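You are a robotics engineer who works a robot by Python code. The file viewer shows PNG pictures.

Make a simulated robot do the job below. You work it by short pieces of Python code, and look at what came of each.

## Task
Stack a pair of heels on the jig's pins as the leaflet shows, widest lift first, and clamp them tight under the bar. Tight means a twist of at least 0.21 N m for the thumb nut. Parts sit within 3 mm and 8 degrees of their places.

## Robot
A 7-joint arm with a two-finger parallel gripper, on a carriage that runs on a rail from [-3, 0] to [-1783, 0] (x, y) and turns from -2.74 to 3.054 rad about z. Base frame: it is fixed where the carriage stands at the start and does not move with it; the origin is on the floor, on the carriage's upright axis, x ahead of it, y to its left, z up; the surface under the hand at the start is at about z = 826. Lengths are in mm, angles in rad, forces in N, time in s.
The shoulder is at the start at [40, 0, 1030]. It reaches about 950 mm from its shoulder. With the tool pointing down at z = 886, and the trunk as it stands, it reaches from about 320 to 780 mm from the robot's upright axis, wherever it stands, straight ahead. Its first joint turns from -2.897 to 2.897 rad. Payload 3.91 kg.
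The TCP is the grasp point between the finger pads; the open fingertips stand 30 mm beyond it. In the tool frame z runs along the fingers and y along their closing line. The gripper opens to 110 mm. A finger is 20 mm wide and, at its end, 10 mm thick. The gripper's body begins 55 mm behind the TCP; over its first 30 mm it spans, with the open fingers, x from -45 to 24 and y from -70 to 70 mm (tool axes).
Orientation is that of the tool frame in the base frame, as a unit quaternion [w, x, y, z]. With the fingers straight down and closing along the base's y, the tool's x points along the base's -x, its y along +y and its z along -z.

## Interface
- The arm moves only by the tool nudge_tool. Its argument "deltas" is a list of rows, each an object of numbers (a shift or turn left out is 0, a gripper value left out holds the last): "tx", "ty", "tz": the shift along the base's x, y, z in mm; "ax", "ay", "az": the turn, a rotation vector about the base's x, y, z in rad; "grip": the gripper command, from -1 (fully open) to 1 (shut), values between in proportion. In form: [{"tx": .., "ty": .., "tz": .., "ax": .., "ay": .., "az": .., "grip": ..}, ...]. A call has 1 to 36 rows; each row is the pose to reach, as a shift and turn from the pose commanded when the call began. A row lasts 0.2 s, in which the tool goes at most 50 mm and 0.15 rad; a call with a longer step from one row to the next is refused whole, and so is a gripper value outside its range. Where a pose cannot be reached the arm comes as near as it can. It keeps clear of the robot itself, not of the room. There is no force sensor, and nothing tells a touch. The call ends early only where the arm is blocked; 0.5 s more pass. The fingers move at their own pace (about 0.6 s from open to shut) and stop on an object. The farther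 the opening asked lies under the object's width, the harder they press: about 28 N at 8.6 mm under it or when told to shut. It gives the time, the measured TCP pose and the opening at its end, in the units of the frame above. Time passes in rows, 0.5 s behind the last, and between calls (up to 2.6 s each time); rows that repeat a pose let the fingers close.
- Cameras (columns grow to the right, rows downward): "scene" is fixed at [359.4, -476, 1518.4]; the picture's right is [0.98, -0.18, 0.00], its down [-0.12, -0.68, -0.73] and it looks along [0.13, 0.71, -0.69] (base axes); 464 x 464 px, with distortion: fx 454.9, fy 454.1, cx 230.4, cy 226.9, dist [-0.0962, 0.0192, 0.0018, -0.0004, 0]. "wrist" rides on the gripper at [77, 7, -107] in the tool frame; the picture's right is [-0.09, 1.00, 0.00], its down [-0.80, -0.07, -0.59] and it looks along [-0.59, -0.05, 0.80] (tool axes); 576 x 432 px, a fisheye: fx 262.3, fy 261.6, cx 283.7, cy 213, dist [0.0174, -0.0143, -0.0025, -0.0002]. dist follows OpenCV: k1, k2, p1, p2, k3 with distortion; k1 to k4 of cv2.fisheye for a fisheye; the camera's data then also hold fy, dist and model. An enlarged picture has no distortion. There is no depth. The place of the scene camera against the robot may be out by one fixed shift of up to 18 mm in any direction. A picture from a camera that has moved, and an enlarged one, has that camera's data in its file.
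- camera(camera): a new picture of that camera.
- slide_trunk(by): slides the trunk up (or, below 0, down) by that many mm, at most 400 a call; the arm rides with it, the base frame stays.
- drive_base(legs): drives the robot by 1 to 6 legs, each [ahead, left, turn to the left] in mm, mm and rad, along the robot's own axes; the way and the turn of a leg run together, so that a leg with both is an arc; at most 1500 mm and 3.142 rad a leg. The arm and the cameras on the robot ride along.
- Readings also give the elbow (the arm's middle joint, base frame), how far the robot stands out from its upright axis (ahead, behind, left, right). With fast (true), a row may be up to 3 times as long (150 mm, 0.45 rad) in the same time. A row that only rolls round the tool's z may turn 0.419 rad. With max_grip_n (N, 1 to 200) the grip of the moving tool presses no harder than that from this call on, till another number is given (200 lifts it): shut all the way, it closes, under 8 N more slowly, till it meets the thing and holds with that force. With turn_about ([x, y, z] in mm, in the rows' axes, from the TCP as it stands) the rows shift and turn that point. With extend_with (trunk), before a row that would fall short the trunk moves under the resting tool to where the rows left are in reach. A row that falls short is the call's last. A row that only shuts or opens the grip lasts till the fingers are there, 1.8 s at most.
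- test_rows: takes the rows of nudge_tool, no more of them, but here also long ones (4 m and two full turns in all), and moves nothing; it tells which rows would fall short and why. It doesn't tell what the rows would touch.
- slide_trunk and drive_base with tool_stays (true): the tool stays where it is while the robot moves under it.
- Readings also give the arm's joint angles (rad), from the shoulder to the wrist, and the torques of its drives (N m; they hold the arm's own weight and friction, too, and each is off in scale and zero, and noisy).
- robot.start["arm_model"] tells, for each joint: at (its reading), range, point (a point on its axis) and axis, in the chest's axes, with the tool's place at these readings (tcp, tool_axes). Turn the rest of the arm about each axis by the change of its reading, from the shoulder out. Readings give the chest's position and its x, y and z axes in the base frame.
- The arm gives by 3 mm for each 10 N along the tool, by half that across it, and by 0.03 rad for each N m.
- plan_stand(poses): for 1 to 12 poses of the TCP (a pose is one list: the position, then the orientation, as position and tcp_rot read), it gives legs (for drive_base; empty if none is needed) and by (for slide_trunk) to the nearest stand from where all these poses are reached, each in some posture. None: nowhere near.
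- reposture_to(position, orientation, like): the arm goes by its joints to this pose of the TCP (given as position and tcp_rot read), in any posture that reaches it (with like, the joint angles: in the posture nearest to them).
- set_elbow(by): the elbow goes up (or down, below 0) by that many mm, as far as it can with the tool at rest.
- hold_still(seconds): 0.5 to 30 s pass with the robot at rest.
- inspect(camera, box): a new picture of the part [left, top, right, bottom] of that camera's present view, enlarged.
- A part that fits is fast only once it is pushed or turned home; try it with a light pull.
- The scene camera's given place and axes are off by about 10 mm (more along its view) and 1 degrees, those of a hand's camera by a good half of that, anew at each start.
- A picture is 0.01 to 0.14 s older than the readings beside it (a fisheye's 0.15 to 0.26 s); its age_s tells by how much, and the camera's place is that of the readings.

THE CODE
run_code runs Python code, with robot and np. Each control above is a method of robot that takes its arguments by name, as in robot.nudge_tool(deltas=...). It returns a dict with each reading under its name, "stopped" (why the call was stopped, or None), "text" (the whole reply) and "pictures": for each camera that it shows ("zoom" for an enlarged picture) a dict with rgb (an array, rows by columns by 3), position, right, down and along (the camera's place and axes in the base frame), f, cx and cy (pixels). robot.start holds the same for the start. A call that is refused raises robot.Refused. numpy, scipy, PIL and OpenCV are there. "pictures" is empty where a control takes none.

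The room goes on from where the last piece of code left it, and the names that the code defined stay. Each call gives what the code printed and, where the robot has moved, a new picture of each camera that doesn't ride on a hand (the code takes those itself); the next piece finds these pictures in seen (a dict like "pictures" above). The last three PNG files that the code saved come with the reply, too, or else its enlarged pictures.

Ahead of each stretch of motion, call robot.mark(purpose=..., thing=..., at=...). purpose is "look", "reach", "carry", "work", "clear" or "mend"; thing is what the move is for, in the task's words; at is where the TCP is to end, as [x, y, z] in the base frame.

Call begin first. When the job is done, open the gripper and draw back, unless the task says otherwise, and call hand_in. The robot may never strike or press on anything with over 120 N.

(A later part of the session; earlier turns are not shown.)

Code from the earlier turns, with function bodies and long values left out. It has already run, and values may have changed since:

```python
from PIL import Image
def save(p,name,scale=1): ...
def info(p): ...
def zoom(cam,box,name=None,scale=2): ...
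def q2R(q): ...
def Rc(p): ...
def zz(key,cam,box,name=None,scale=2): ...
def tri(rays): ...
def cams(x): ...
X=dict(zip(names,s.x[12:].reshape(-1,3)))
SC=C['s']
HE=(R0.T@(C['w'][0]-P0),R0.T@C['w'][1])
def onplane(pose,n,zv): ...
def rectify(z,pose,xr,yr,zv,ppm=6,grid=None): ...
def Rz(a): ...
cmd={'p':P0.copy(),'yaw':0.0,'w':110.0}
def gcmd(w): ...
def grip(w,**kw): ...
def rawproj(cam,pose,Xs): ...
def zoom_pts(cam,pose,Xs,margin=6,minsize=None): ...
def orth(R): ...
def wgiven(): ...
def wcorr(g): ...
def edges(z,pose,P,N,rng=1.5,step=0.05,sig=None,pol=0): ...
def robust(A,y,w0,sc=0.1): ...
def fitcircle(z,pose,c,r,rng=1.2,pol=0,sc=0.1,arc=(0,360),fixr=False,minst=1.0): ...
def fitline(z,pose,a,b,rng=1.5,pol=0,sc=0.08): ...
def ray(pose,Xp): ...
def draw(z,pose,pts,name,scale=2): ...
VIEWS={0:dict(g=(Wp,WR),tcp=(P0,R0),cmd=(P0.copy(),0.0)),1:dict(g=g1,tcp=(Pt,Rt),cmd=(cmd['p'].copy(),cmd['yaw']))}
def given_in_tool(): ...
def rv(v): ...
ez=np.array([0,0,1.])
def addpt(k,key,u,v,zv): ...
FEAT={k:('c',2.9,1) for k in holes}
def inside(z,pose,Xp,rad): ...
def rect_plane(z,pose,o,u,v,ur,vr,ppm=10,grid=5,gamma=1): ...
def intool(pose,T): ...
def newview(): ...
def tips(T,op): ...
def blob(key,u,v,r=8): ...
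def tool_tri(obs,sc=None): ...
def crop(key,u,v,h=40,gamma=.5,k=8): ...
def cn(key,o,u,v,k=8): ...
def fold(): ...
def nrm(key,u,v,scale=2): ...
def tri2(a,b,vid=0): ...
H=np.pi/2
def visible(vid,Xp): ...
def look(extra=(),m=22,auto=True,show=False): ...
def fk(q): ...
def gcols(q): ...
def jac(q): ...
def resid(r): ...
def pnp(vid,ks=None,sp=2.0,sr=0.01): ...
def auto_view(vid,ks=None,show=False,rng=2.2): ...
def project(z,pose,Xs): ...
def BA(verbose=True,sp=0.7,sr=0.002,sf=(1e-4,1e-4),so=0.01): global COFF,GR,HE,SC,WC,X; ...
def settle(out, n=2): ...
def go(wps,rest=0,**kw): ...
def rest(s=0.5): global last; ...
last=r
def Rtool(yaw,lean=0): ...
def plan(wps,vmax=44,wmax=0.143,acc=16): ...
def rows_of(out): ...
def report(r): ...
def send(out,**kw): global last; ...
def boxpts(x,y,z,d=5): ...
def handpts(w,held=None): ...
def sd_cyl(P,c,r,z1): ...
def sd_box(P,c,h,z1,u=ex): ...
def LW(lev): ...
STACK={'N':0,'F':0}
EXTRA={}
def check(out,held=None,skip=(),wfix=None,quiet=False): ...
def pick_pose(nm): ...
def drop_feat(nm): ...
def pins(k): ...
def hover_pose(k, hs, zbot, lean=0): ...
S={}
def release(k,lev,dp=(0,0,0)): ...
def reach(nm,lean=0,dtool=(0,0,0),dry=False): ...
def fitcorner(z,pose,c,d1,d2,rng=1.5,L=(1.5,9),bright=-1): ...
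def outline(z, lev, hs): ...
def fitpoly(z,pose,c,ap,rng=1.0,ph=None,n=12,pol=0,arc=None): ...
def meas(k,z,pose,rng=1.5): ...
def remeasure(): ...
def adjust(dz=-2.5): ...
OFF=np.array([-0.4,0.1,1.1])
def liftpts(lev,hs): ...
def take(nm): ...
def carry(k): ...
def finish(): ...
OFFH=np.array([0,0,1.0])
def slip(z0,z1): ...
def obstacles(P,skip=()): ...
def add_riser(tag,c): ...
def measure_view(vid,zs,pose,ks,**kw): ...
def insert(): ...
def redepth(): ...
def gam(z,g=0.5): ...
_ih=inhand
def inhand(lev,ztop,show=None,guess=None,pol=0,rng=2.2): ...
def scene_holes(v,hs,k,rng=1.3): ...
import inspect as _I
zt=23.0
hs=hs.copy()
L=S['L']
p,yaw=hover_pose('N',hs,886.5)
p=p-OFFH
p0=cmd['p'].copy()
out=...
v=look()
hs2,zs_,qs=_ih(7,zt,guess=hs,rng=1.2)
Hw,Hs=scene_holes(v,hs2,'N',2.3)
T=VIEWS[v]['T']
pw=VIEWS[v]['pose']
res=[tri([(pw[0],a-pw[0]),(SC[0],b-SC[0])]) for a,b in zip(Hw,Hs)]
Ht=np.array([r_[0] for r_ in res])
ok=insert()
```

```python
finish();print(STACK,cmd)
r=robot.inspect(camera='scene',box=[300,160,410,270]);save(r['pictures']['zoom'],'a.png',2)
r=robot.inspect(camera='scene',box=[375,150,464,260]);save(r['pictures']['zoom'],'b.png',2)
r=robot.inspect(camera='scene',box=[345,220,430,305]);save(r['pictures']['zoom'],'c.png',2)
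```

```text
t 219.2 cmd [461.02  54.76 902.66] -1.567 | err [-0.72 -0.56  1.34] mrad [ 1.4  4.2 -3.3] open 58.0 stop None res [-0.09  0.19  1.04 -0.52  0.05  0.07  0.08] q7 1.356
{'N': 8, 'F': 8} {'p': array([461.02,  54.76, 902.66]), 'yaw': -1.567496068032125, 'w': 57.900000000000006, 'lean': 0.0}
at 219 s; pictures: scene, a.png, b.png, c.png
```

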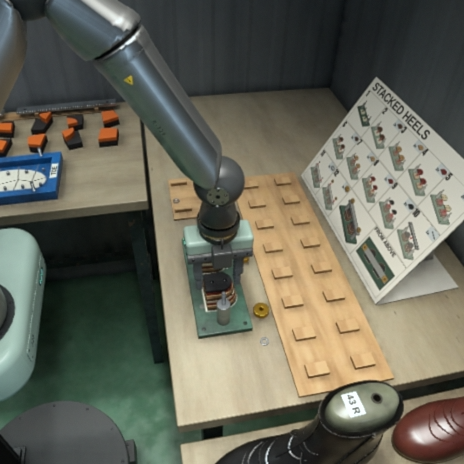

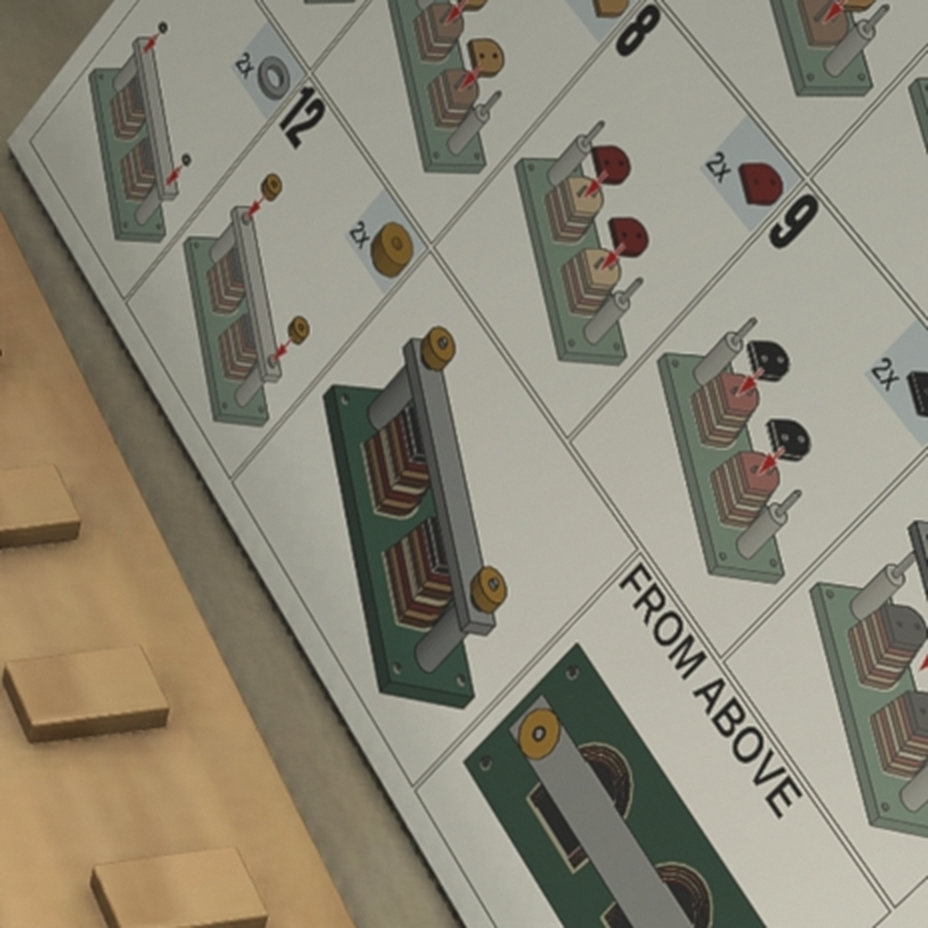

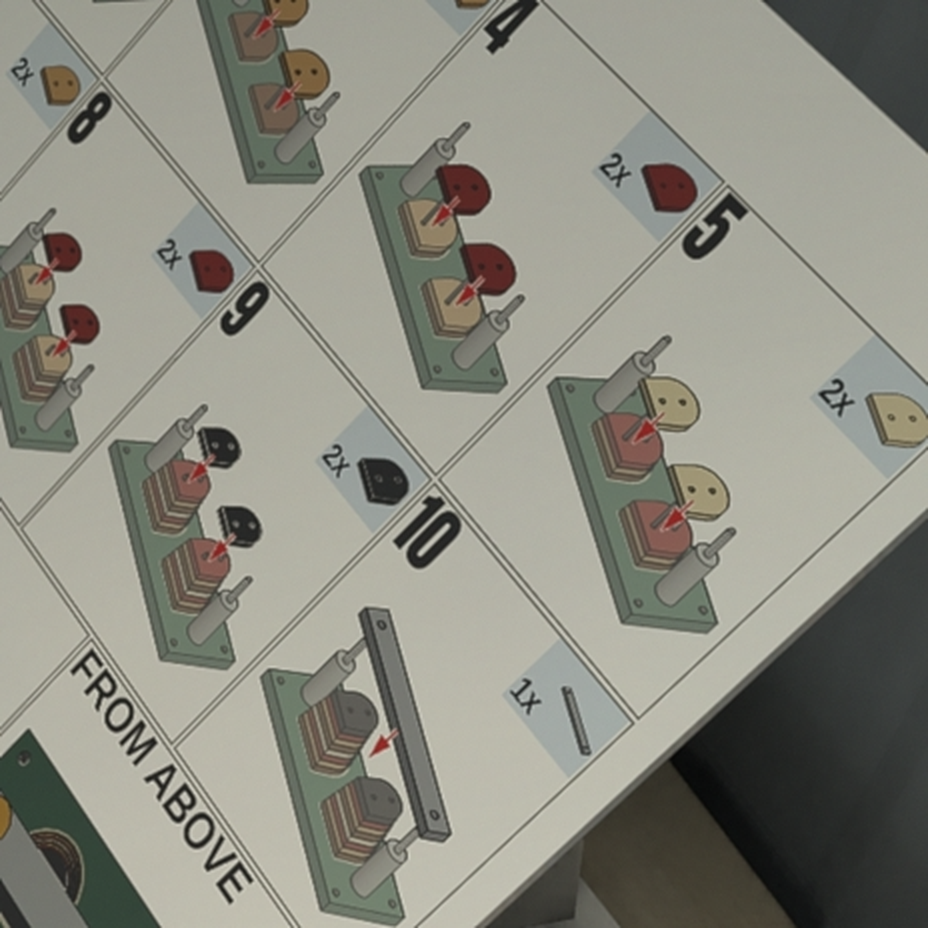

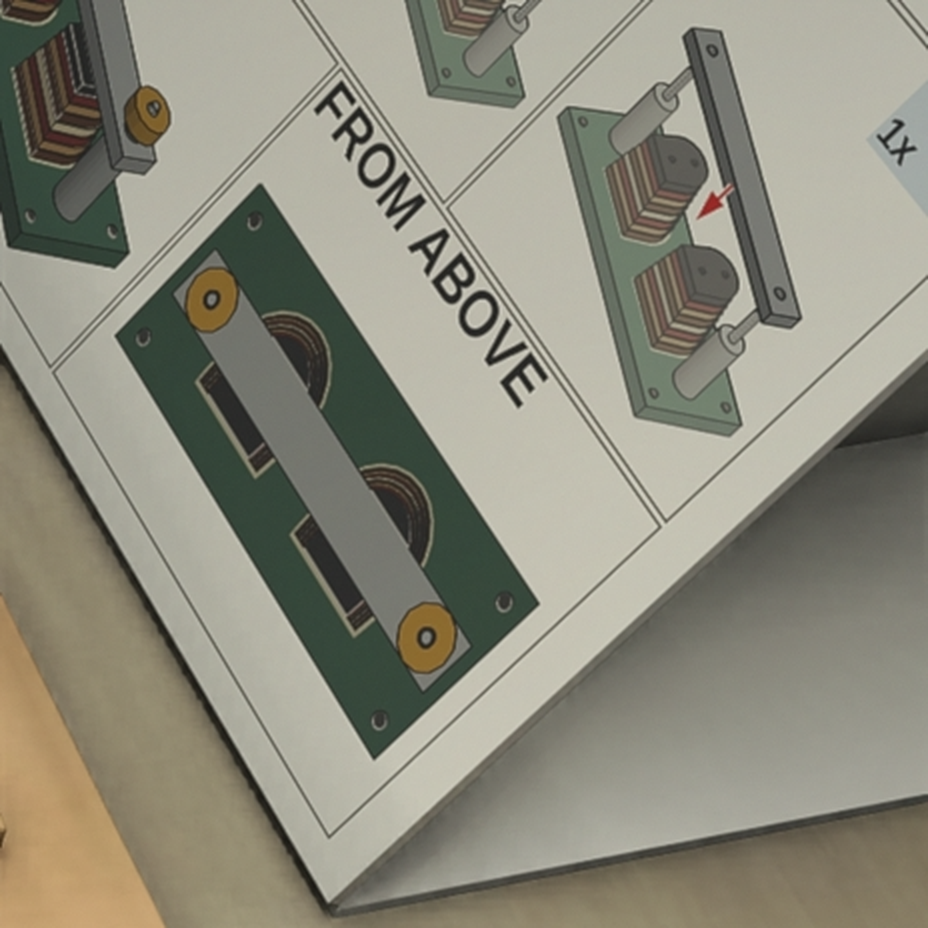

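```python
for zt_ in (17,20):
  for x_ in (100,96,94,92,90,86):
    print(zt_,x_,rawproj('wrist',HE,np.array([[x_-4.8,0,zt_],[x_,0,zt_],[x_+4.8,0,zt_],[x_-200,0,zt_]])).round(0).tolist())
# old views that show the tray
for v_,V in VIEWS.items():
    if 'raw' in V and 'pose' in V:
        uv=rawproj('wrist',V['pose'],np.array([X['barA'],X['barB']]))
        if (uv>5).all() and (uv<[570,427]).all(): print(v_,V['cmd'],uv.round(0).tolist())
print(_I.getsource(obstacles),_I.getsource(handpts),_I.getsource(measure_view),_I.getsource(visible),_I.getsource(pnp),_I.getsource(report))
```

```text
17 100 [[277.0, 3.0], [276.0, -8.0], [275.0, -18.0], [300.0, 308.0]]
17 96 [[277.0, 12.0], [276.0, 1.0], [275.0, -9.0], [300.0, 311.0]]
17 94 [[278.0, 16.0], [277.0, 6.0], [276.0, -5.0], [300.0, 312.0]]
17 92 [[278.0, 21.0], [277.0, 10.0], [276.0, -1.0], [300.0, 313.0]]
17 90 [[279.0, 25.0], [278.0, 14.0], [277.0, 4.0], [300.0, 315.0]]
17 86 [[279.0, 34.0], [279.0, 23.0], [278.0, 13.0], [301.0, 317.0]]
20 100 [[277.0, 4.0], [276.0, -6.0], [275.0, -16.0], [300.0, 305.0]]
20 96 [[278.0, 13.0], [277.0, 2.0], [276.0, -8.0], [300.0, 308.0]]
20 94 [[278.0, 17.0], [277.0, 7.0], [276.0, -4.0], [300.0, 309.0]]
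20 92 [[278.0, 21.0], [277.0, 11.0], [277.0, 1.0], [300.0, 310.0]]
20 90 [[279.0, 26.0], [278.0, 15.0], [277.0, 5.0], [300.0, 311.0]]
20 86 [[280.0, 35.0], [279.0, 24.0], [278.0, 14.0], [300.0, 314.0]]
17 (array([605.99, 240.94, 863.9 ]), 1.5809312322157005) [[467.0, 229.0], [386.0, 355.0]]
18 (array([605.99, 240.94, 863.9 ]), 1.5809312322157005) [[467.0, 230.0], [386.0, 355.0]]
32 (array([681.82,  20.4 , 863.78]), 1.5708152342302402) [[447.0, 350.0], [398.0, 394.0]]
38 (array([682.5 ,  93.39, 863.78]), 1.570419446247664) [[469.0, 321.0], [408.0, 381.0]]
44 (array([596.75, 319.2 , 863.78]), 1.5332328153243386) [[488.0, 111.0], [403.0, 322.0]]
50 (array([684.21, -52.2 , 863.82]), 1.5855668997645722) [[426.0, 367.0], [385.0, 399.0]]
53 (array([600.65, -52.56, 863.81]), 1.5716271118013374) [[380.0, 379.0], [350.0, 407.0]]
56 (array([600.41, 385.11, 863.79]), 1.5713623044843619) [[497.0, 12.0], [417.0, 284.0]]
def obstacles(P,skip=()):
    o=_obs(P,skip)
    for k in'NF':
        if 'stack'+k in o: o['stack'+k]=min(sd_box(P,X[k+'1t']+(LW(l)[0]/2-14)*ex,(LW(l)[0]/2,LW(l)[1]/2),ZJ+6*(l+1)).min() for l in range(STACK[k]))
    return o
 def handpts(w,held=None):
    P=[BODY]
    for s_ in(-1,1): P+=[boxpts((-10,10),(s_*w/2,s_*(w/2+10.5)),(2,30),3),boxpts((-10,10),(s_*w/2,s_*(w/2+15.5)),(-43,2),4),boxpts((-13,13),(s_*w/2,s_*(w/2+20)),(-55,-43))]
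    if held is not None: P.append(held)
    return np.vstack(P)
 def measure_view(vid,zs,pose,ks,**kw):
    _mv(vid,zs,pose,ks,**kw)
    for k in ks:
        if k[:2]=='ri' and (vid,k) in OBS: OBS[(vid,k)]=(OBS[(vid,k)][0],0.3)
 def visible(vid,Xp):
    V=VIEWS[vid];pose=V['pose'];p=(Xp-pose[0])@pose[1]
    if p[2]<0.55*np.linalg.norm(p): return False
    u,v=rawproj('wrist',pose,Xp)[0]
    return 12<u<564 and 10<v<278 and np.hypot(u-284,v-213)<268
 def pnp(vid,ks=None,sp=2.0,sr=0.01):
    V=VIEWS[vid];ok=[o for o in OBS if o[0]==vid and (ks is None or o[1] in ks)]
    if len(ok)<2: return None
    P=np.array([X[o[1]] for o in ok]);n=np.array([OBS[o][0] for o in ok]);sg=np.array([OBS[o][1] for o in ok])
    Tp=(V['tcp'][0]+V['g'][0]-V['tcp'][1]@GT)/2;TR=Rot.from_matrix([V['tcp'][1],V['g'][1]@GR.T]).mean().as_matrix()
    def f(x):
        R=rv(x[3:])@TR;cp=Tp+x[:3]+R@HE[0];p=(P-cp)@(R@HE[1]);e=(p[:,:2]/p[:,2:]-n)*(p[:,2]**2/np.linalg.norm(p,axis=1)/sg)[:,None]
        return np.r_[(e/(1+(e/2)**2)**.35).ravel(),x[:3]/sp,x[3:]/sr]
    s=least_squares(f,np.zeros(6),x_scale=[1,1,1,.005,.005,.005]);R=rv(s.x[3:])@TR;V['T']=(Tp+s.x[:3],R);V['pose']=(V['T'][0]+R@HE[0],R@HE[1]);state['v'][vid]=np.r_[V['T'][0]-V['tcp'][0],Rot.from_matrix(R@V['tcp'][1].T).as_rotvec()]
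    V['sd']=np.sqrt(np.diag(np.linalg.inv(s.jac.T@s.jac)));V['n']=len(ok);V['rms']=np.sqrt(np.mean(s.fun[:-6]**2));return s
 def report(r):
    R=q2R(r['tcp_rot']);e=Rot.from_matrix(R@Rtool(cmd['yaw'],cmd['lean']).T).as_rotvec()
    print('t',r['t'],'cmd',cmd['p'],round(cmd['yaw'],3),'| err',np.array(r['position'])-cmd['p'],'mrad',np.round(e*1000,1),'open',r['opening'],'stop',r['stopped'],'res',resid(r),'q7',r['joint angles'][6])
at 219 s; pictures: none, as the robot has not moved
```

```python
ub=(X['barB']-X['barA']);ub[2]=0;ub/=np.linalg.norm(ub);ybar=-H+np.arctan2(ub[1],ub[0])-H
g=(X['barA']+X['barB'])/2+6*ub;ph=np.r_[g[:2],886]-OFF;p0=cmd['p'].copy();print(ybar,ph)
EXTRA['bar']=lambda P:sd_box(P,(X['barA']+X['barB'])/2,(116,12.6),843.5,u=ub)
out=plan([dict(p=[p0[0],p0[1],925],r=12,v=22),dict(p=[p0[0]+2,p0[1]+60,955],r=40,w=54),dict(p=[482,280,955],r=50,w=48,yaw=ybar+.02),dict(p=ph+[0,0,22],r=30,yaw=ybar,w=44),dict(p=ph,v=14)])
c=check(out);print(np.round(out,1));t=robot.test_rows(deltas=rows_of(out[:36]))['text'];print(t)
if c>2 and 'every row' in t:
    robot.mark(purpose='reach',thing='bar',at=list(np.r_[g[:2],860]));send(out);rest();v=look(show=False)
    save(VIEWS[v]['raw'] if isinstance(VIEWS[v]['raw'],dict) else dict(rgb=VIEWS[v]['raw']),'c.png',2)
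```

```text
-1.6629860156286487 [493.82 380.62 884.9 ]
rows 12 clear [('stackN', (3.4, 0)), ('N2t', (13.8, 0)), ('bar', (14.5, 11)), ('N1t', (16.1, 0))]
[[461.   54.8 913.9  -1.6  57.9   0. ]
 [461.5  70.3 932.8  -1.6  56.9   0. ]
 [463.1 106.6 948.6  -1.6  54.7   0. ]
 [466.9 148.2 954.9  -1.6  52.8   0. ]
 [471.7 190.2 955.   -1.6  51.3   0. ]
 [476.5 232.3 955.   -1.6  49.7   0. ]
 [481.3 274.1 950.6  -1.6  48.2   0. ]
 [486.  314.3 938.3  -1.6  46.6   0. ]
 [490.1 348.7 922.2  -1.7  45.3   0. ]
 [492.8 371.7 907.2  -1.7  44.4   0. ]
 [493.7 379.9 892.   -1.7  44.    0. ]
 [493.8 380.6 884.9  -1.7  44.    0. ]]
every row is in reach
t 222.2 cmd [493.82 380.62 884.9 ] -1.663 | err [-0.42  1.28 -0.7 ] mrad [-1.3  1.5 -2.6] open 44.4 stop None res [ 0.53 -0.8   0.55  0.25  0.04  0.    0.  ] q7 2.082
view 66 n None rms 0 T [493.48 381.83 884.86] T-cmd [-0.34  1.2  -0.04] mrad [-1.81  0.38 -0.27] sd [0. 0. 0.] T-cam [-0.37  0.15 -0.58]
at 223 s; pictures: scene, b.png, a.png, c.png
```

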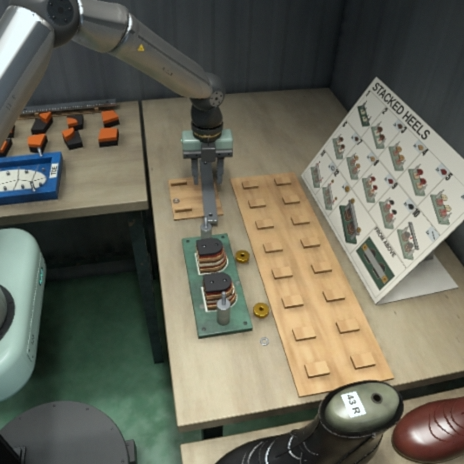

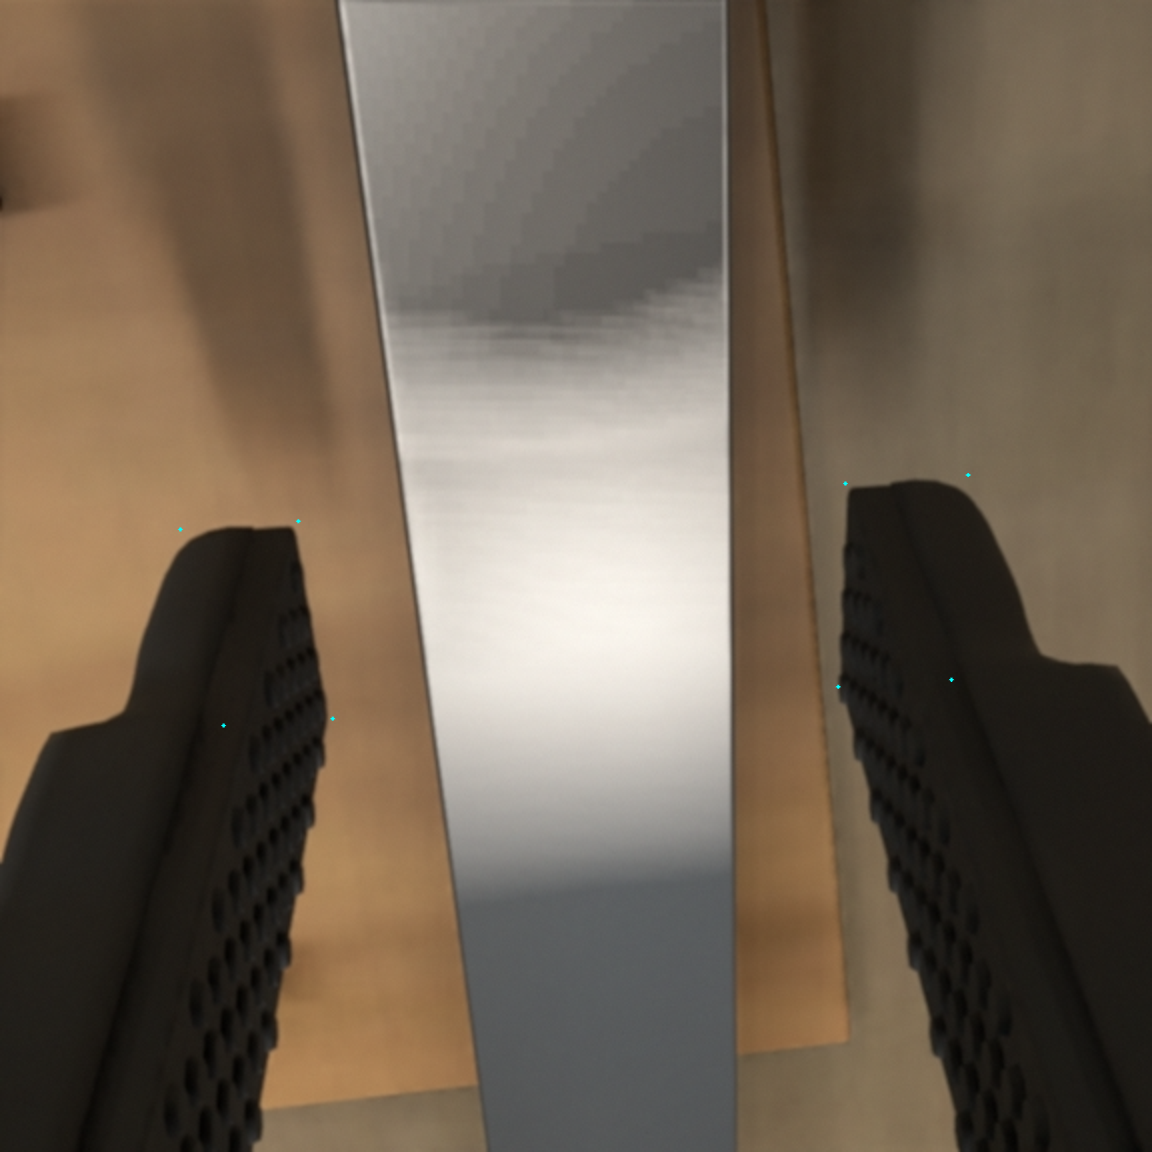

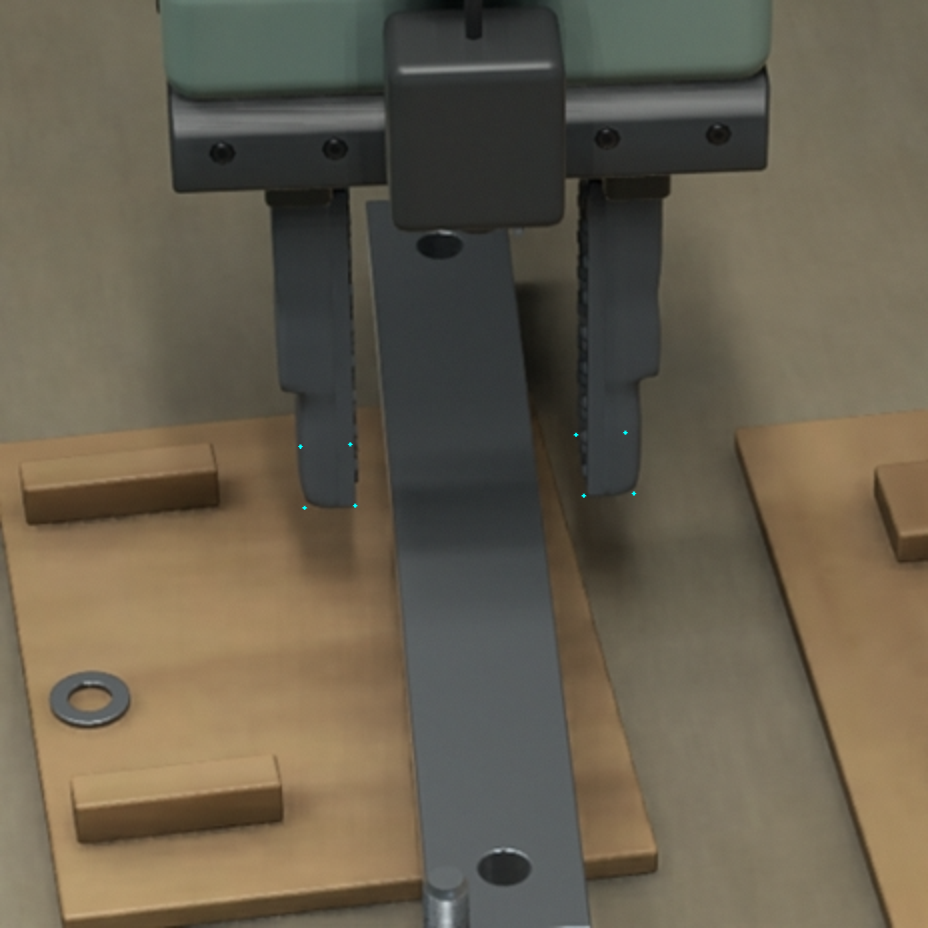

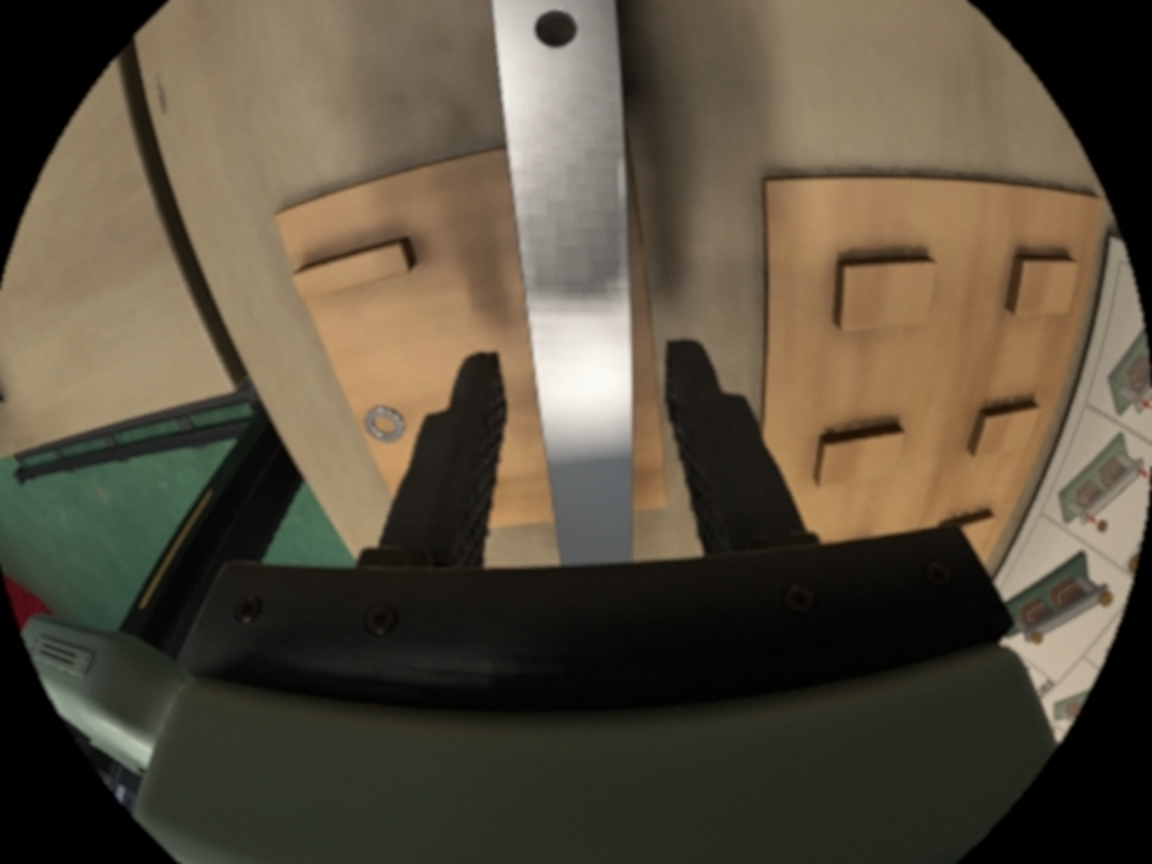

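```python
V=VIEWS[v];T=V['T'];pw=V['pose'];a_=np.linspace(0,2*np.pi,13)[:,None];circ=lambda c,r:c+r*np.c_[np.cos(a_),np.sin(a_),0*a_]
def bar_tool(zt_,xh=94,yh=0,show='b.png'):
    h=np.array([xh,yh,zt_],float)
    z=gam(zoom_pts('wrist',HE,np.array([h+[-25,-16,0],h+[-25,16,0],h+[2,0,0]]),4),.6)
    c,r_,q=fitcircle(z,HE,h,4.7,2.2,pol=1);c,r_,q=fitcircle(z,HE,c,r_,.7,pol=1)
    E=[];pts=[circ(c,r_)]
    for s_ in(-1,1):
        a,b,q2=fitline(z,HE,[xh-22,c[1]+s_*12.4,zt_],[xh-2,c[1]+s_*12.4,zt_],1.5);E.append((a,b,q2));pts.append(np.linspace(a,b,5))
    draw(z,HE,np.vstack(pts),show,1)
    z2=gam(zoom_pts('wrist',HE,np.array([[-55,-14,zt_],[-55,14,zt_],[25,-14,zt_],[25,14,zt_]]),4),.6);pts=[]
    for s_ in(-1,1):
        a,b,q2=fitline(z2,HE,[-55,c[1]*0+s_*12.4,zt_],[25,s_*12.4,zt_],2.0);E.append((a,b,q2));pts.append(np.linspace(a,b,5))
    draw(z2,HE,np.vstack(pts),'c.png',1)
    print('hole',c,'r',round(r_,2),'q',q)
    for e in E: print(e)
    return c,E
zt_=T[0][2]-843.4;print(zt_)
c,E=bar_tool(zt_);print('far hole base',T[0]+T[1]@c, X['barB'])
z=gam(V['zs']);o=[]
for k in('barA','barB'):
    c2,r_,q=fitcircle(z,SC,X[k],4.7,1.5);c2,r_,q=fitcircle(z,SC,c2,r_,.6);print(k,c2,r_,q);o.append(circ(c2,r_))
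draw(z,SC,np.vstack(o),'a.png')
```

```text
41.46191988246221
hole [93.32 -0.32 41.46] r 5.2 q 1.0
(array([ 71.99, -12.31,  41.46]), array([ 92.  , -11.78,  41.46]), np.float64(0.3))
(array([72.  , 10.91, 41.46]), array([92.  , 11.61, 41.46]), np.float64(0.3333333333333333))
(array([-54.98,  -9.74,  41.46]), array([ 24.97, -14.7 ,  41.46]), np.float64(0.23333333333333334))
(array([-55.  ,  14.14,  41.46]), array([25.  , 14.24, 41.46]), np.float64(0.9333333333333333))
far hole base [501.76 474.7  843.23] [502.07 474.27 843.42]
barA [483.69 275.18 843.4 ] 4.863278139834975 0.9791666666666666
barB [502.09 474.48 843.42] 4.82423241215741 0.8958333333333334
at 223 s; pictures: b.png, c.png, a.png
```

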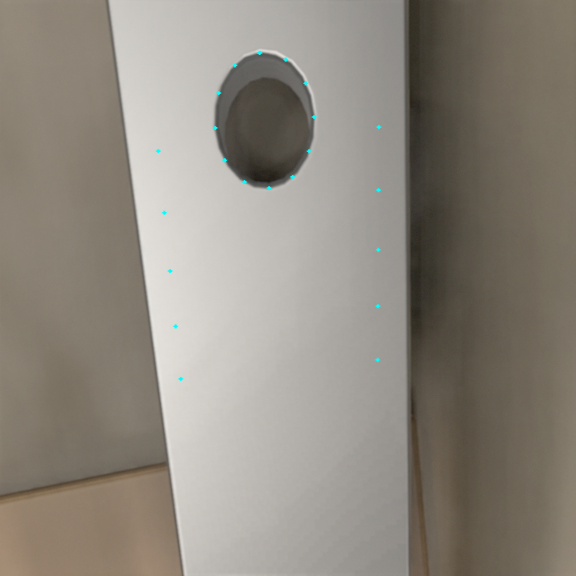

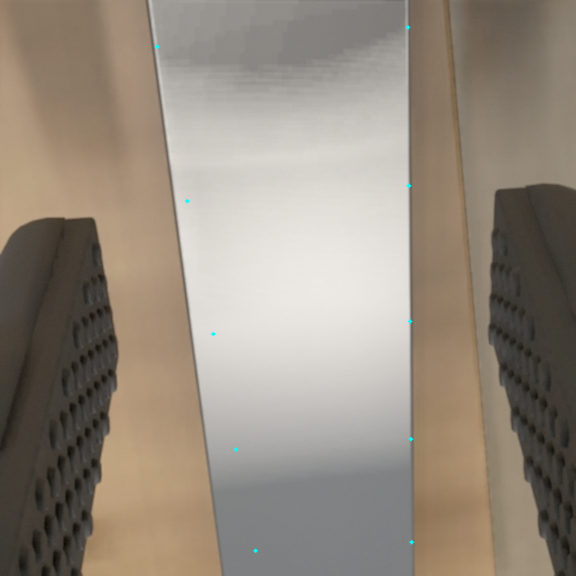

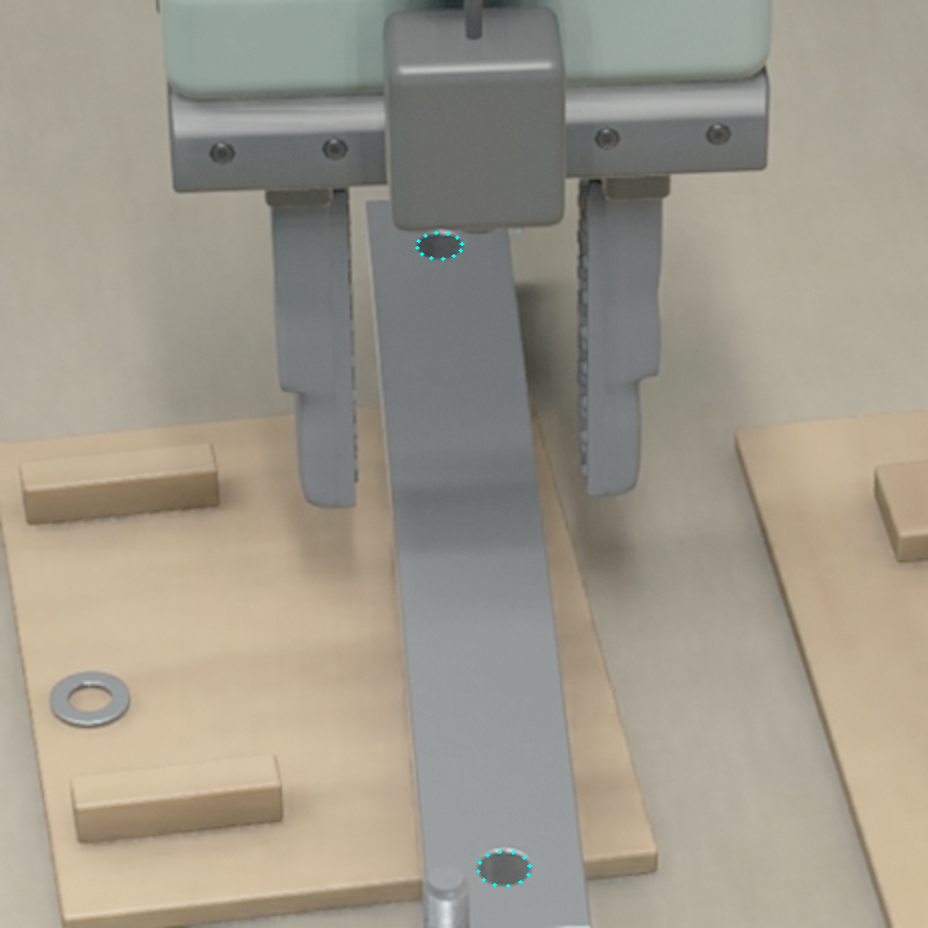

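```python
nb=np.cross(ub,ez);mid=(X['barA']+X['barB'])/2;print(nb)
ims=[]
for v_ in (17,44,56):
    V_=VIEWS[v_];w_=V_['raw']
    im=rect_plane(w_,V_['pose'],np.r_[(mid+14.7*nb)[:2],0],ub,-ez,(-125,125),(-852,-815),ppm=4.5,grid=10,gamma=.7);ims.append(im)
Image.fromarray(np.vstack(ims)).save('a.png')
z=zoom_pts('scene',SC,np.array([X['barA']+[-30,-30,-20],X['barA']+[30,20,0]]),4);save(z,'b.png',2)
```

```text
[ 1.   -0.09  0.  ]
at 223 s; pictures: a.png, b.png
```

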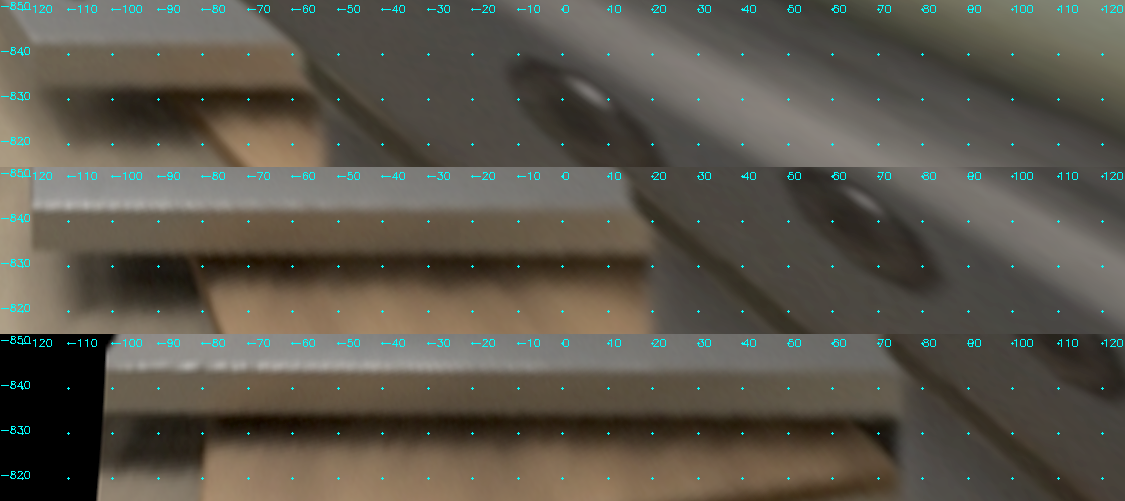

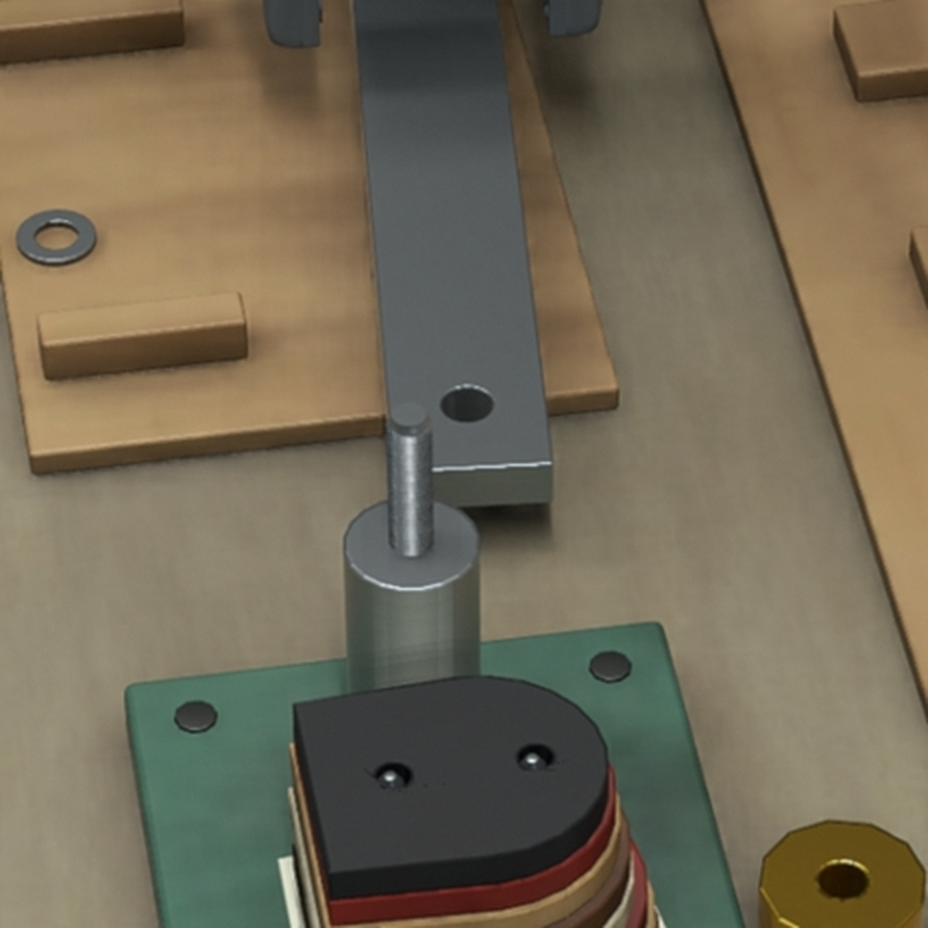

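```python
for k in('barA','barB'): FEAT.pop(k,None)
pg=cmd['p']+[0.1,0.2,0];pg[2]=859.6
robot.mark(purpose='reach',thing='bar',at=list(pg))
out=plan([dict(p=pg,v=16,w=40)]);send(np.vstack([out,np.r_[pg,cmd['yaw'],17,0]]));rest()
v=look(auto=False);V=VIEWS[v];T=V['T'];print(T[0])
def bar_tool(zt_,xh=93.3,yh=0,hw=14.6):
    h=np.array([xh,yh,zt_],float)
    z=gam(zoom_pts('wrist',HE,np.array([h+[-25,-17,0],h+[-25,17,0],h+[1,0,0]]),4),.6)
    c,r_,q=fitcircle(z,HE,h,5.1,2.0,pol=1);c,r_,q=fitcircle(z,HE,c,r_,.7,pol=1)
    E=[];pts=[circ(c,r_)]
    for s_ in(-1,1):
        a,b,q2=fitline(z,HE,[xh-22,c[1]+s_*hw,zt_],[xh-2,c[1]+s_*hw,zt_],1.2);E.append((a,b,q2));pts.append(np.linspace(a,b,5))
    draw(z,HE,np.vstack(pts),'b.png',1)
    z2=gam(zoom_pts('wrist',HE,np.array([[15,-16,zt_],[15,16,zt_],[65,-16,zt_],[65,16,zt_]]),4),.6);pts=[]
    for s_ in(-1,1):
        a,b,q2=fitline(z2,HE,[16,s_*hw,zt_],[65,c[1]*.7+s_*hw,zt_],1.5);E.append((a,b,q2));pts.append(np.linspace(a,b,5))
    draw(z2,HE,np.vstack(pts),'c.png',1)
    print('hole',c,'r',round(r_,2),'q',q)
    for e in E: print(e)
    return c,E
ztb=T[0][2]-843.4;c,E=bar_tool(ztb);print('far hole base',T[0]+T[1]@c)
z=gam(zoom_pts('scene',SC,np.array([X['barA'],X['barB']]),8));o=[]
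for k in('barA',):
    c2,r_,q=fitcircle(z,SC,X[k],4.8,1.5);c2,r_,q=fitcircle(z,SC,c2,r_,.6);print(k,c2,r_,q,(c2-T[0])@T[1]);o.append(circ(c2,r_))
draw(z,SC,np.vstack(o),'a.png')
```

```text
t 224.1 cmd [493.92 380.82 859.6 ] -1.663 | err [-1.12  1.48  1.2 ] mrad [-1.3  1.5 -2.6] open 29.8 stop None res [ 0.41 -0.52  0.96 -0.32  0.02 -0.05  0.04] q7 2.072
[492.58 381.33 860.46]
hole [93.76 -0.07 17.06] r 5.21 q 0.7083333333333334
(array([ 71.3 , -14.69,  17.06]), array([ 91.3 , -14.67,  17.06]), np.float64(1.0))
(array([71.3 , 15.05, 17.06]), array([91.3 , 14.46, 17.06]), np.float64(0.7))
(array([ 16.  , -14.69,  17.06]), array([ 65.  , -14.66,  17.06]), np.float64(1.0))
(array([16.  , 15.05, 17.06]), array([65.  , 15.04, 17.06]), np.float64(1.0))
far hole base [501.18 474.68 843.32]
barA [483.33 275.45 843.4 ] 4.84660180942346 1.0 [-106.26    0.66   17.15]
at 225 s; pictures: scene, b.png, c.png, a.png
```

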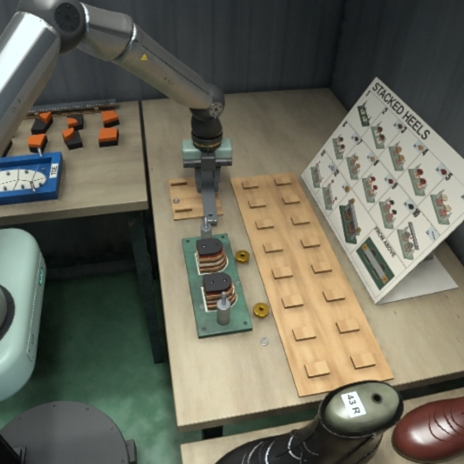

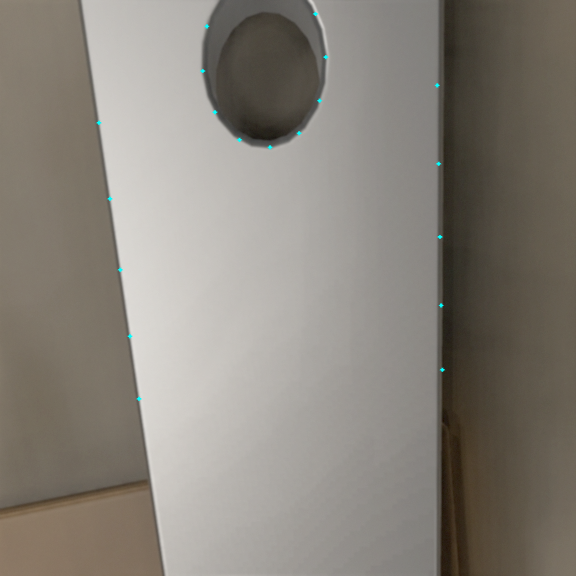

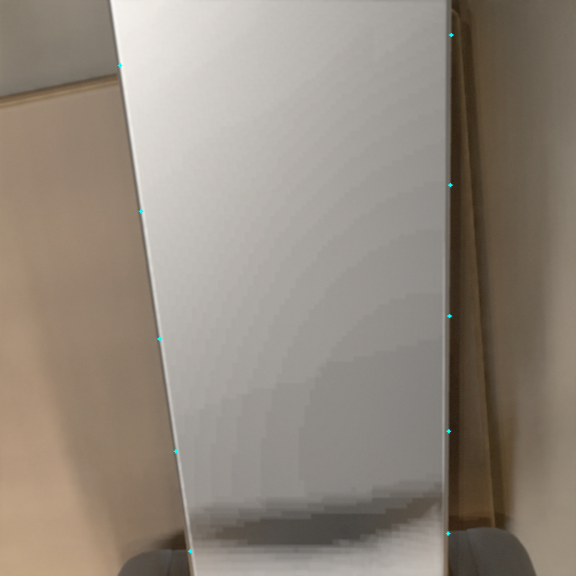

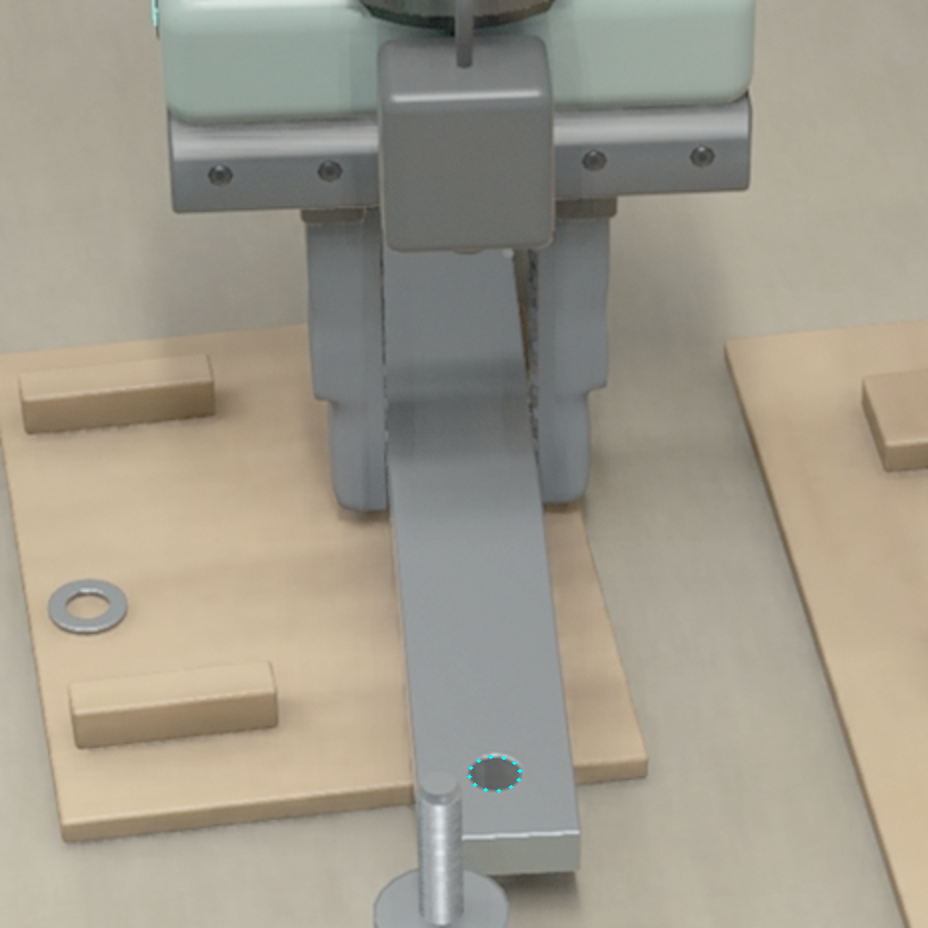

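```python
EXTRA.pop('bar',None)
hb=np.array([[-106.24,0.2,17.06],[93.76,0.15,17.06]]);barpts=boxpts((-124.5,112),(-15,15),(17,27.1),3)
stud=np.array([X['studN'],X['studF']]);d_=stud[1]-stud[0];yb=-H+np.arctan2(d_[1],d_[0])-H
pH=stud.mean(0)-Rtool(yb)@hb.mean(0);pH[2]=911.1+27.1+6;print(pH,yb)
robot.mark(purpose='carry',thing='bar, onto the studs',at=[pH[0],pH[1],908.5])
p0=cmd['p'].copy()
out=plan([dict(p=p0+[0,0,40],r=25,v=22),dict(p=[p0[0]-4,p0[1]-22,955],yaw=cmd['yaw']+.01,v=28)]);check(out,barpts,wfix=30);send(out)
v=look(auto=False);V=VIEWS[v];T=V['T'];c,E=bar_tool(ztb,xh=93.7)
z=gam(zoom_pts('scene',SC,T[0]+hb@T[1].T,14));draw(z,SC,np.vstack([circ(h,4.8) for h in T[0]+hb@T[1].T]),'a.png')
```

```text
[461.81 106.16 944.2 ] -1.5698402413141577
rows 6 clear [('studF', (36.4, 5)), ('postF', (39.9, 3)), ('stackF', (80.2, 4)), ('F2t', (98.4, 4))]
t 226.3 cmd [489.92 358.82 955.  ] -1.653 | err [ 1.88 -0.72 -1.7 ] mrad [ 1.5  1.4 -1.3] open 29.8 stop None res [ 0.24 -1.66  0.66 -0.84  0.07 -0.09  0.04] q7 2.066
hole [93.76 -0.07 17.06] r 5.21 q 0.7083333333333334
(array([ 71.7 , -14.68,  17.06]), array([ 91.7 , -14.67,  17.06]), np.float64(1.0))
(array([71.7 , 14.56, 17.06]), array([91.7 , 14.56, 17.06]), np.float64(1.0))
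(array([ 16.  , -14.68,  17.06]), array([ 65.  , -14.65,  17.06]), np.float64(0.8333333333333334))
(array([16.  , 14.93, 17.06]), array([65.  , 14.94, 17.06]), np.float64(0.9))
at 226 s; pictures: scene, b.png, c.png, a.png
```

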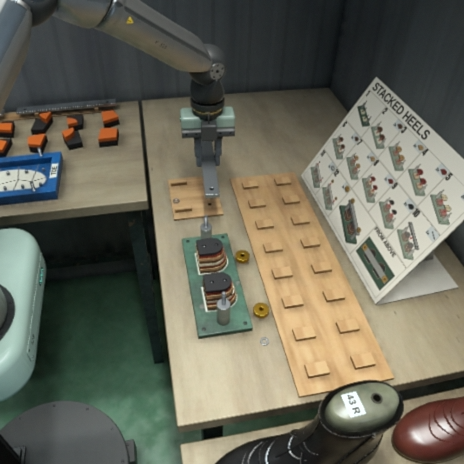

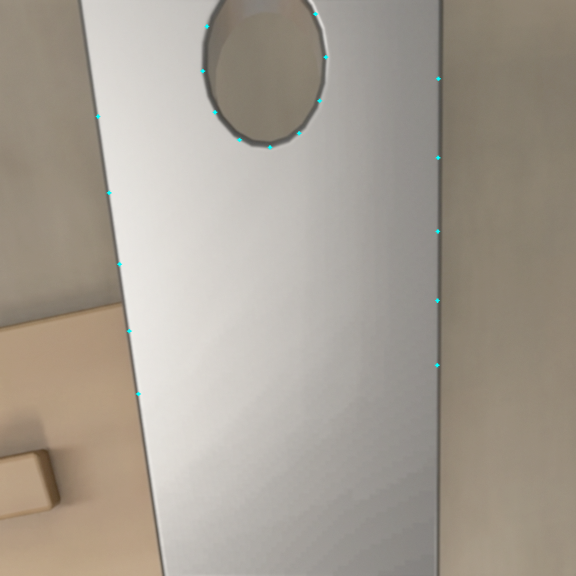

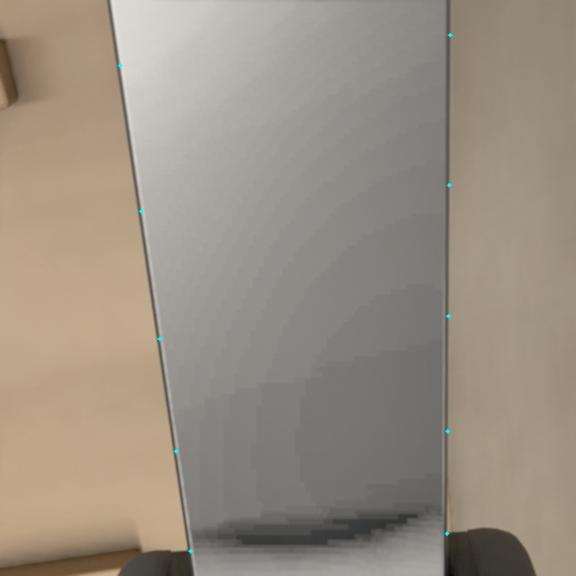

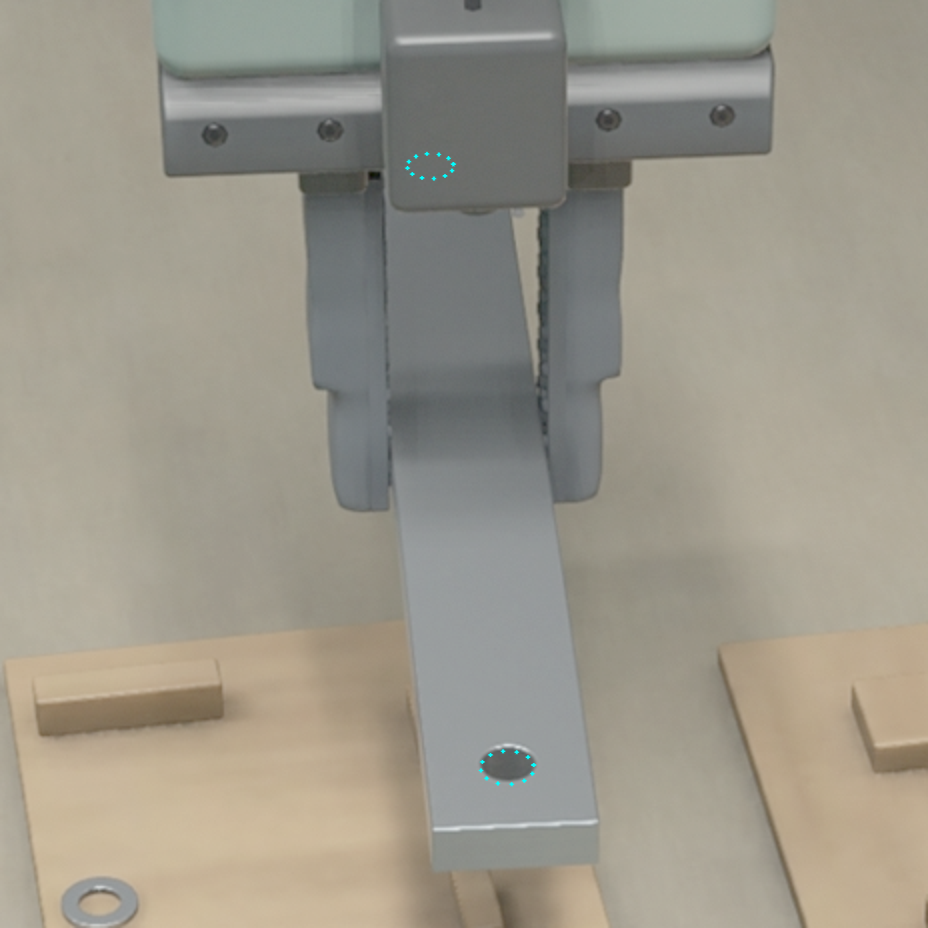

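```python
pH[2]=944.0
out=plan([dict(p=[pH[0]+1,pH[1]+25,955],yaw=yb,r=24,v=38),dict(p=pH,v=9)]);c=check(out,barpts,wfix=30);assert c>4
send(out);rest();v=look(show=False);V=VIEWS[v];T=V['T']
c,E=bar_tool(ztb,xh=93.7)
def barstate(v):
    T=VIEWS[v]['T'];Hw=T[0]+hb@T[1].T
    z=gam(zoom_pts('scene',SC,np.array([Hw[0],X['postN']]),10));c2,r_,q=fitcircle(z,SC,Hw[0],4.85,2.0);c2,r_,q=fitcircle(z,SC,c2,r_,.6)
    draw(z,SC,np.vstack([circ(c2,r_),X['studN']]),'a.png')
    print('wrist: holes-studs',Hw-stud,'scene near hole-stud',c2-stud[0],r_,q);return Hw,c2
Hw,c2=barstate(v);save(dict(rgb=V['raw']['rgb']),'c.png',2)
```

```text
rows 10 clear [('studN', (6.4, 9)), ('studF', (6.4, 9)), ('stackF', (35.1, 9)), ('postN', (35.6, 9))]
t 228.5 cmd [461.81 106.16 944.  ] -1.57 | err [ 0.39 -0.96  0.5 ] mrad [ 2.8  5.7 -3.8] open 29.8 stop None res [-0.37 -0.9   1.01 -1.13  0.04  0.09  0.14] q7 1.524
view 69 n 14 rms 0.48 T [461.79 105.96 944.94] T-cmd [-0.02 -0.2   0.94] mrad [ 0.69  3.53 -0.34] sd [0.21 0.17 0.33] T-cam [ 0.22 -0.01 -0.93]
hole [93.78 -0.06 17.06] r 5.21 q 0.7083333333333334
(array([ 71.7 , -14.67,  17.06]), array([ 91.7 , -14.67,  17.06]), np.float64(1.0))
(array([71.7 , 14.53, 17.06]), array([91.7 , 14.55, 17.06]), np.float64(1.0))
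(array([ 16.  , -15.04,  17.06]), array([ 65.  , -14.58,  17.06]), np.float64(0.9))
(array([16.  , 14.89, 17.06]), array([65.  , 15.08, 17.06]), np.float64(0.8666666666666667))
wrist: holes-studs [[-0.09 -0.29 16.71]
 [-0.07 -0.09 16.85]] scene near hole-stud [-0.29  0.17 16.71] 4.976042406744544 0.9791666666666666
at 229 s; pictures: scene, b.png, a.png, c.png
```

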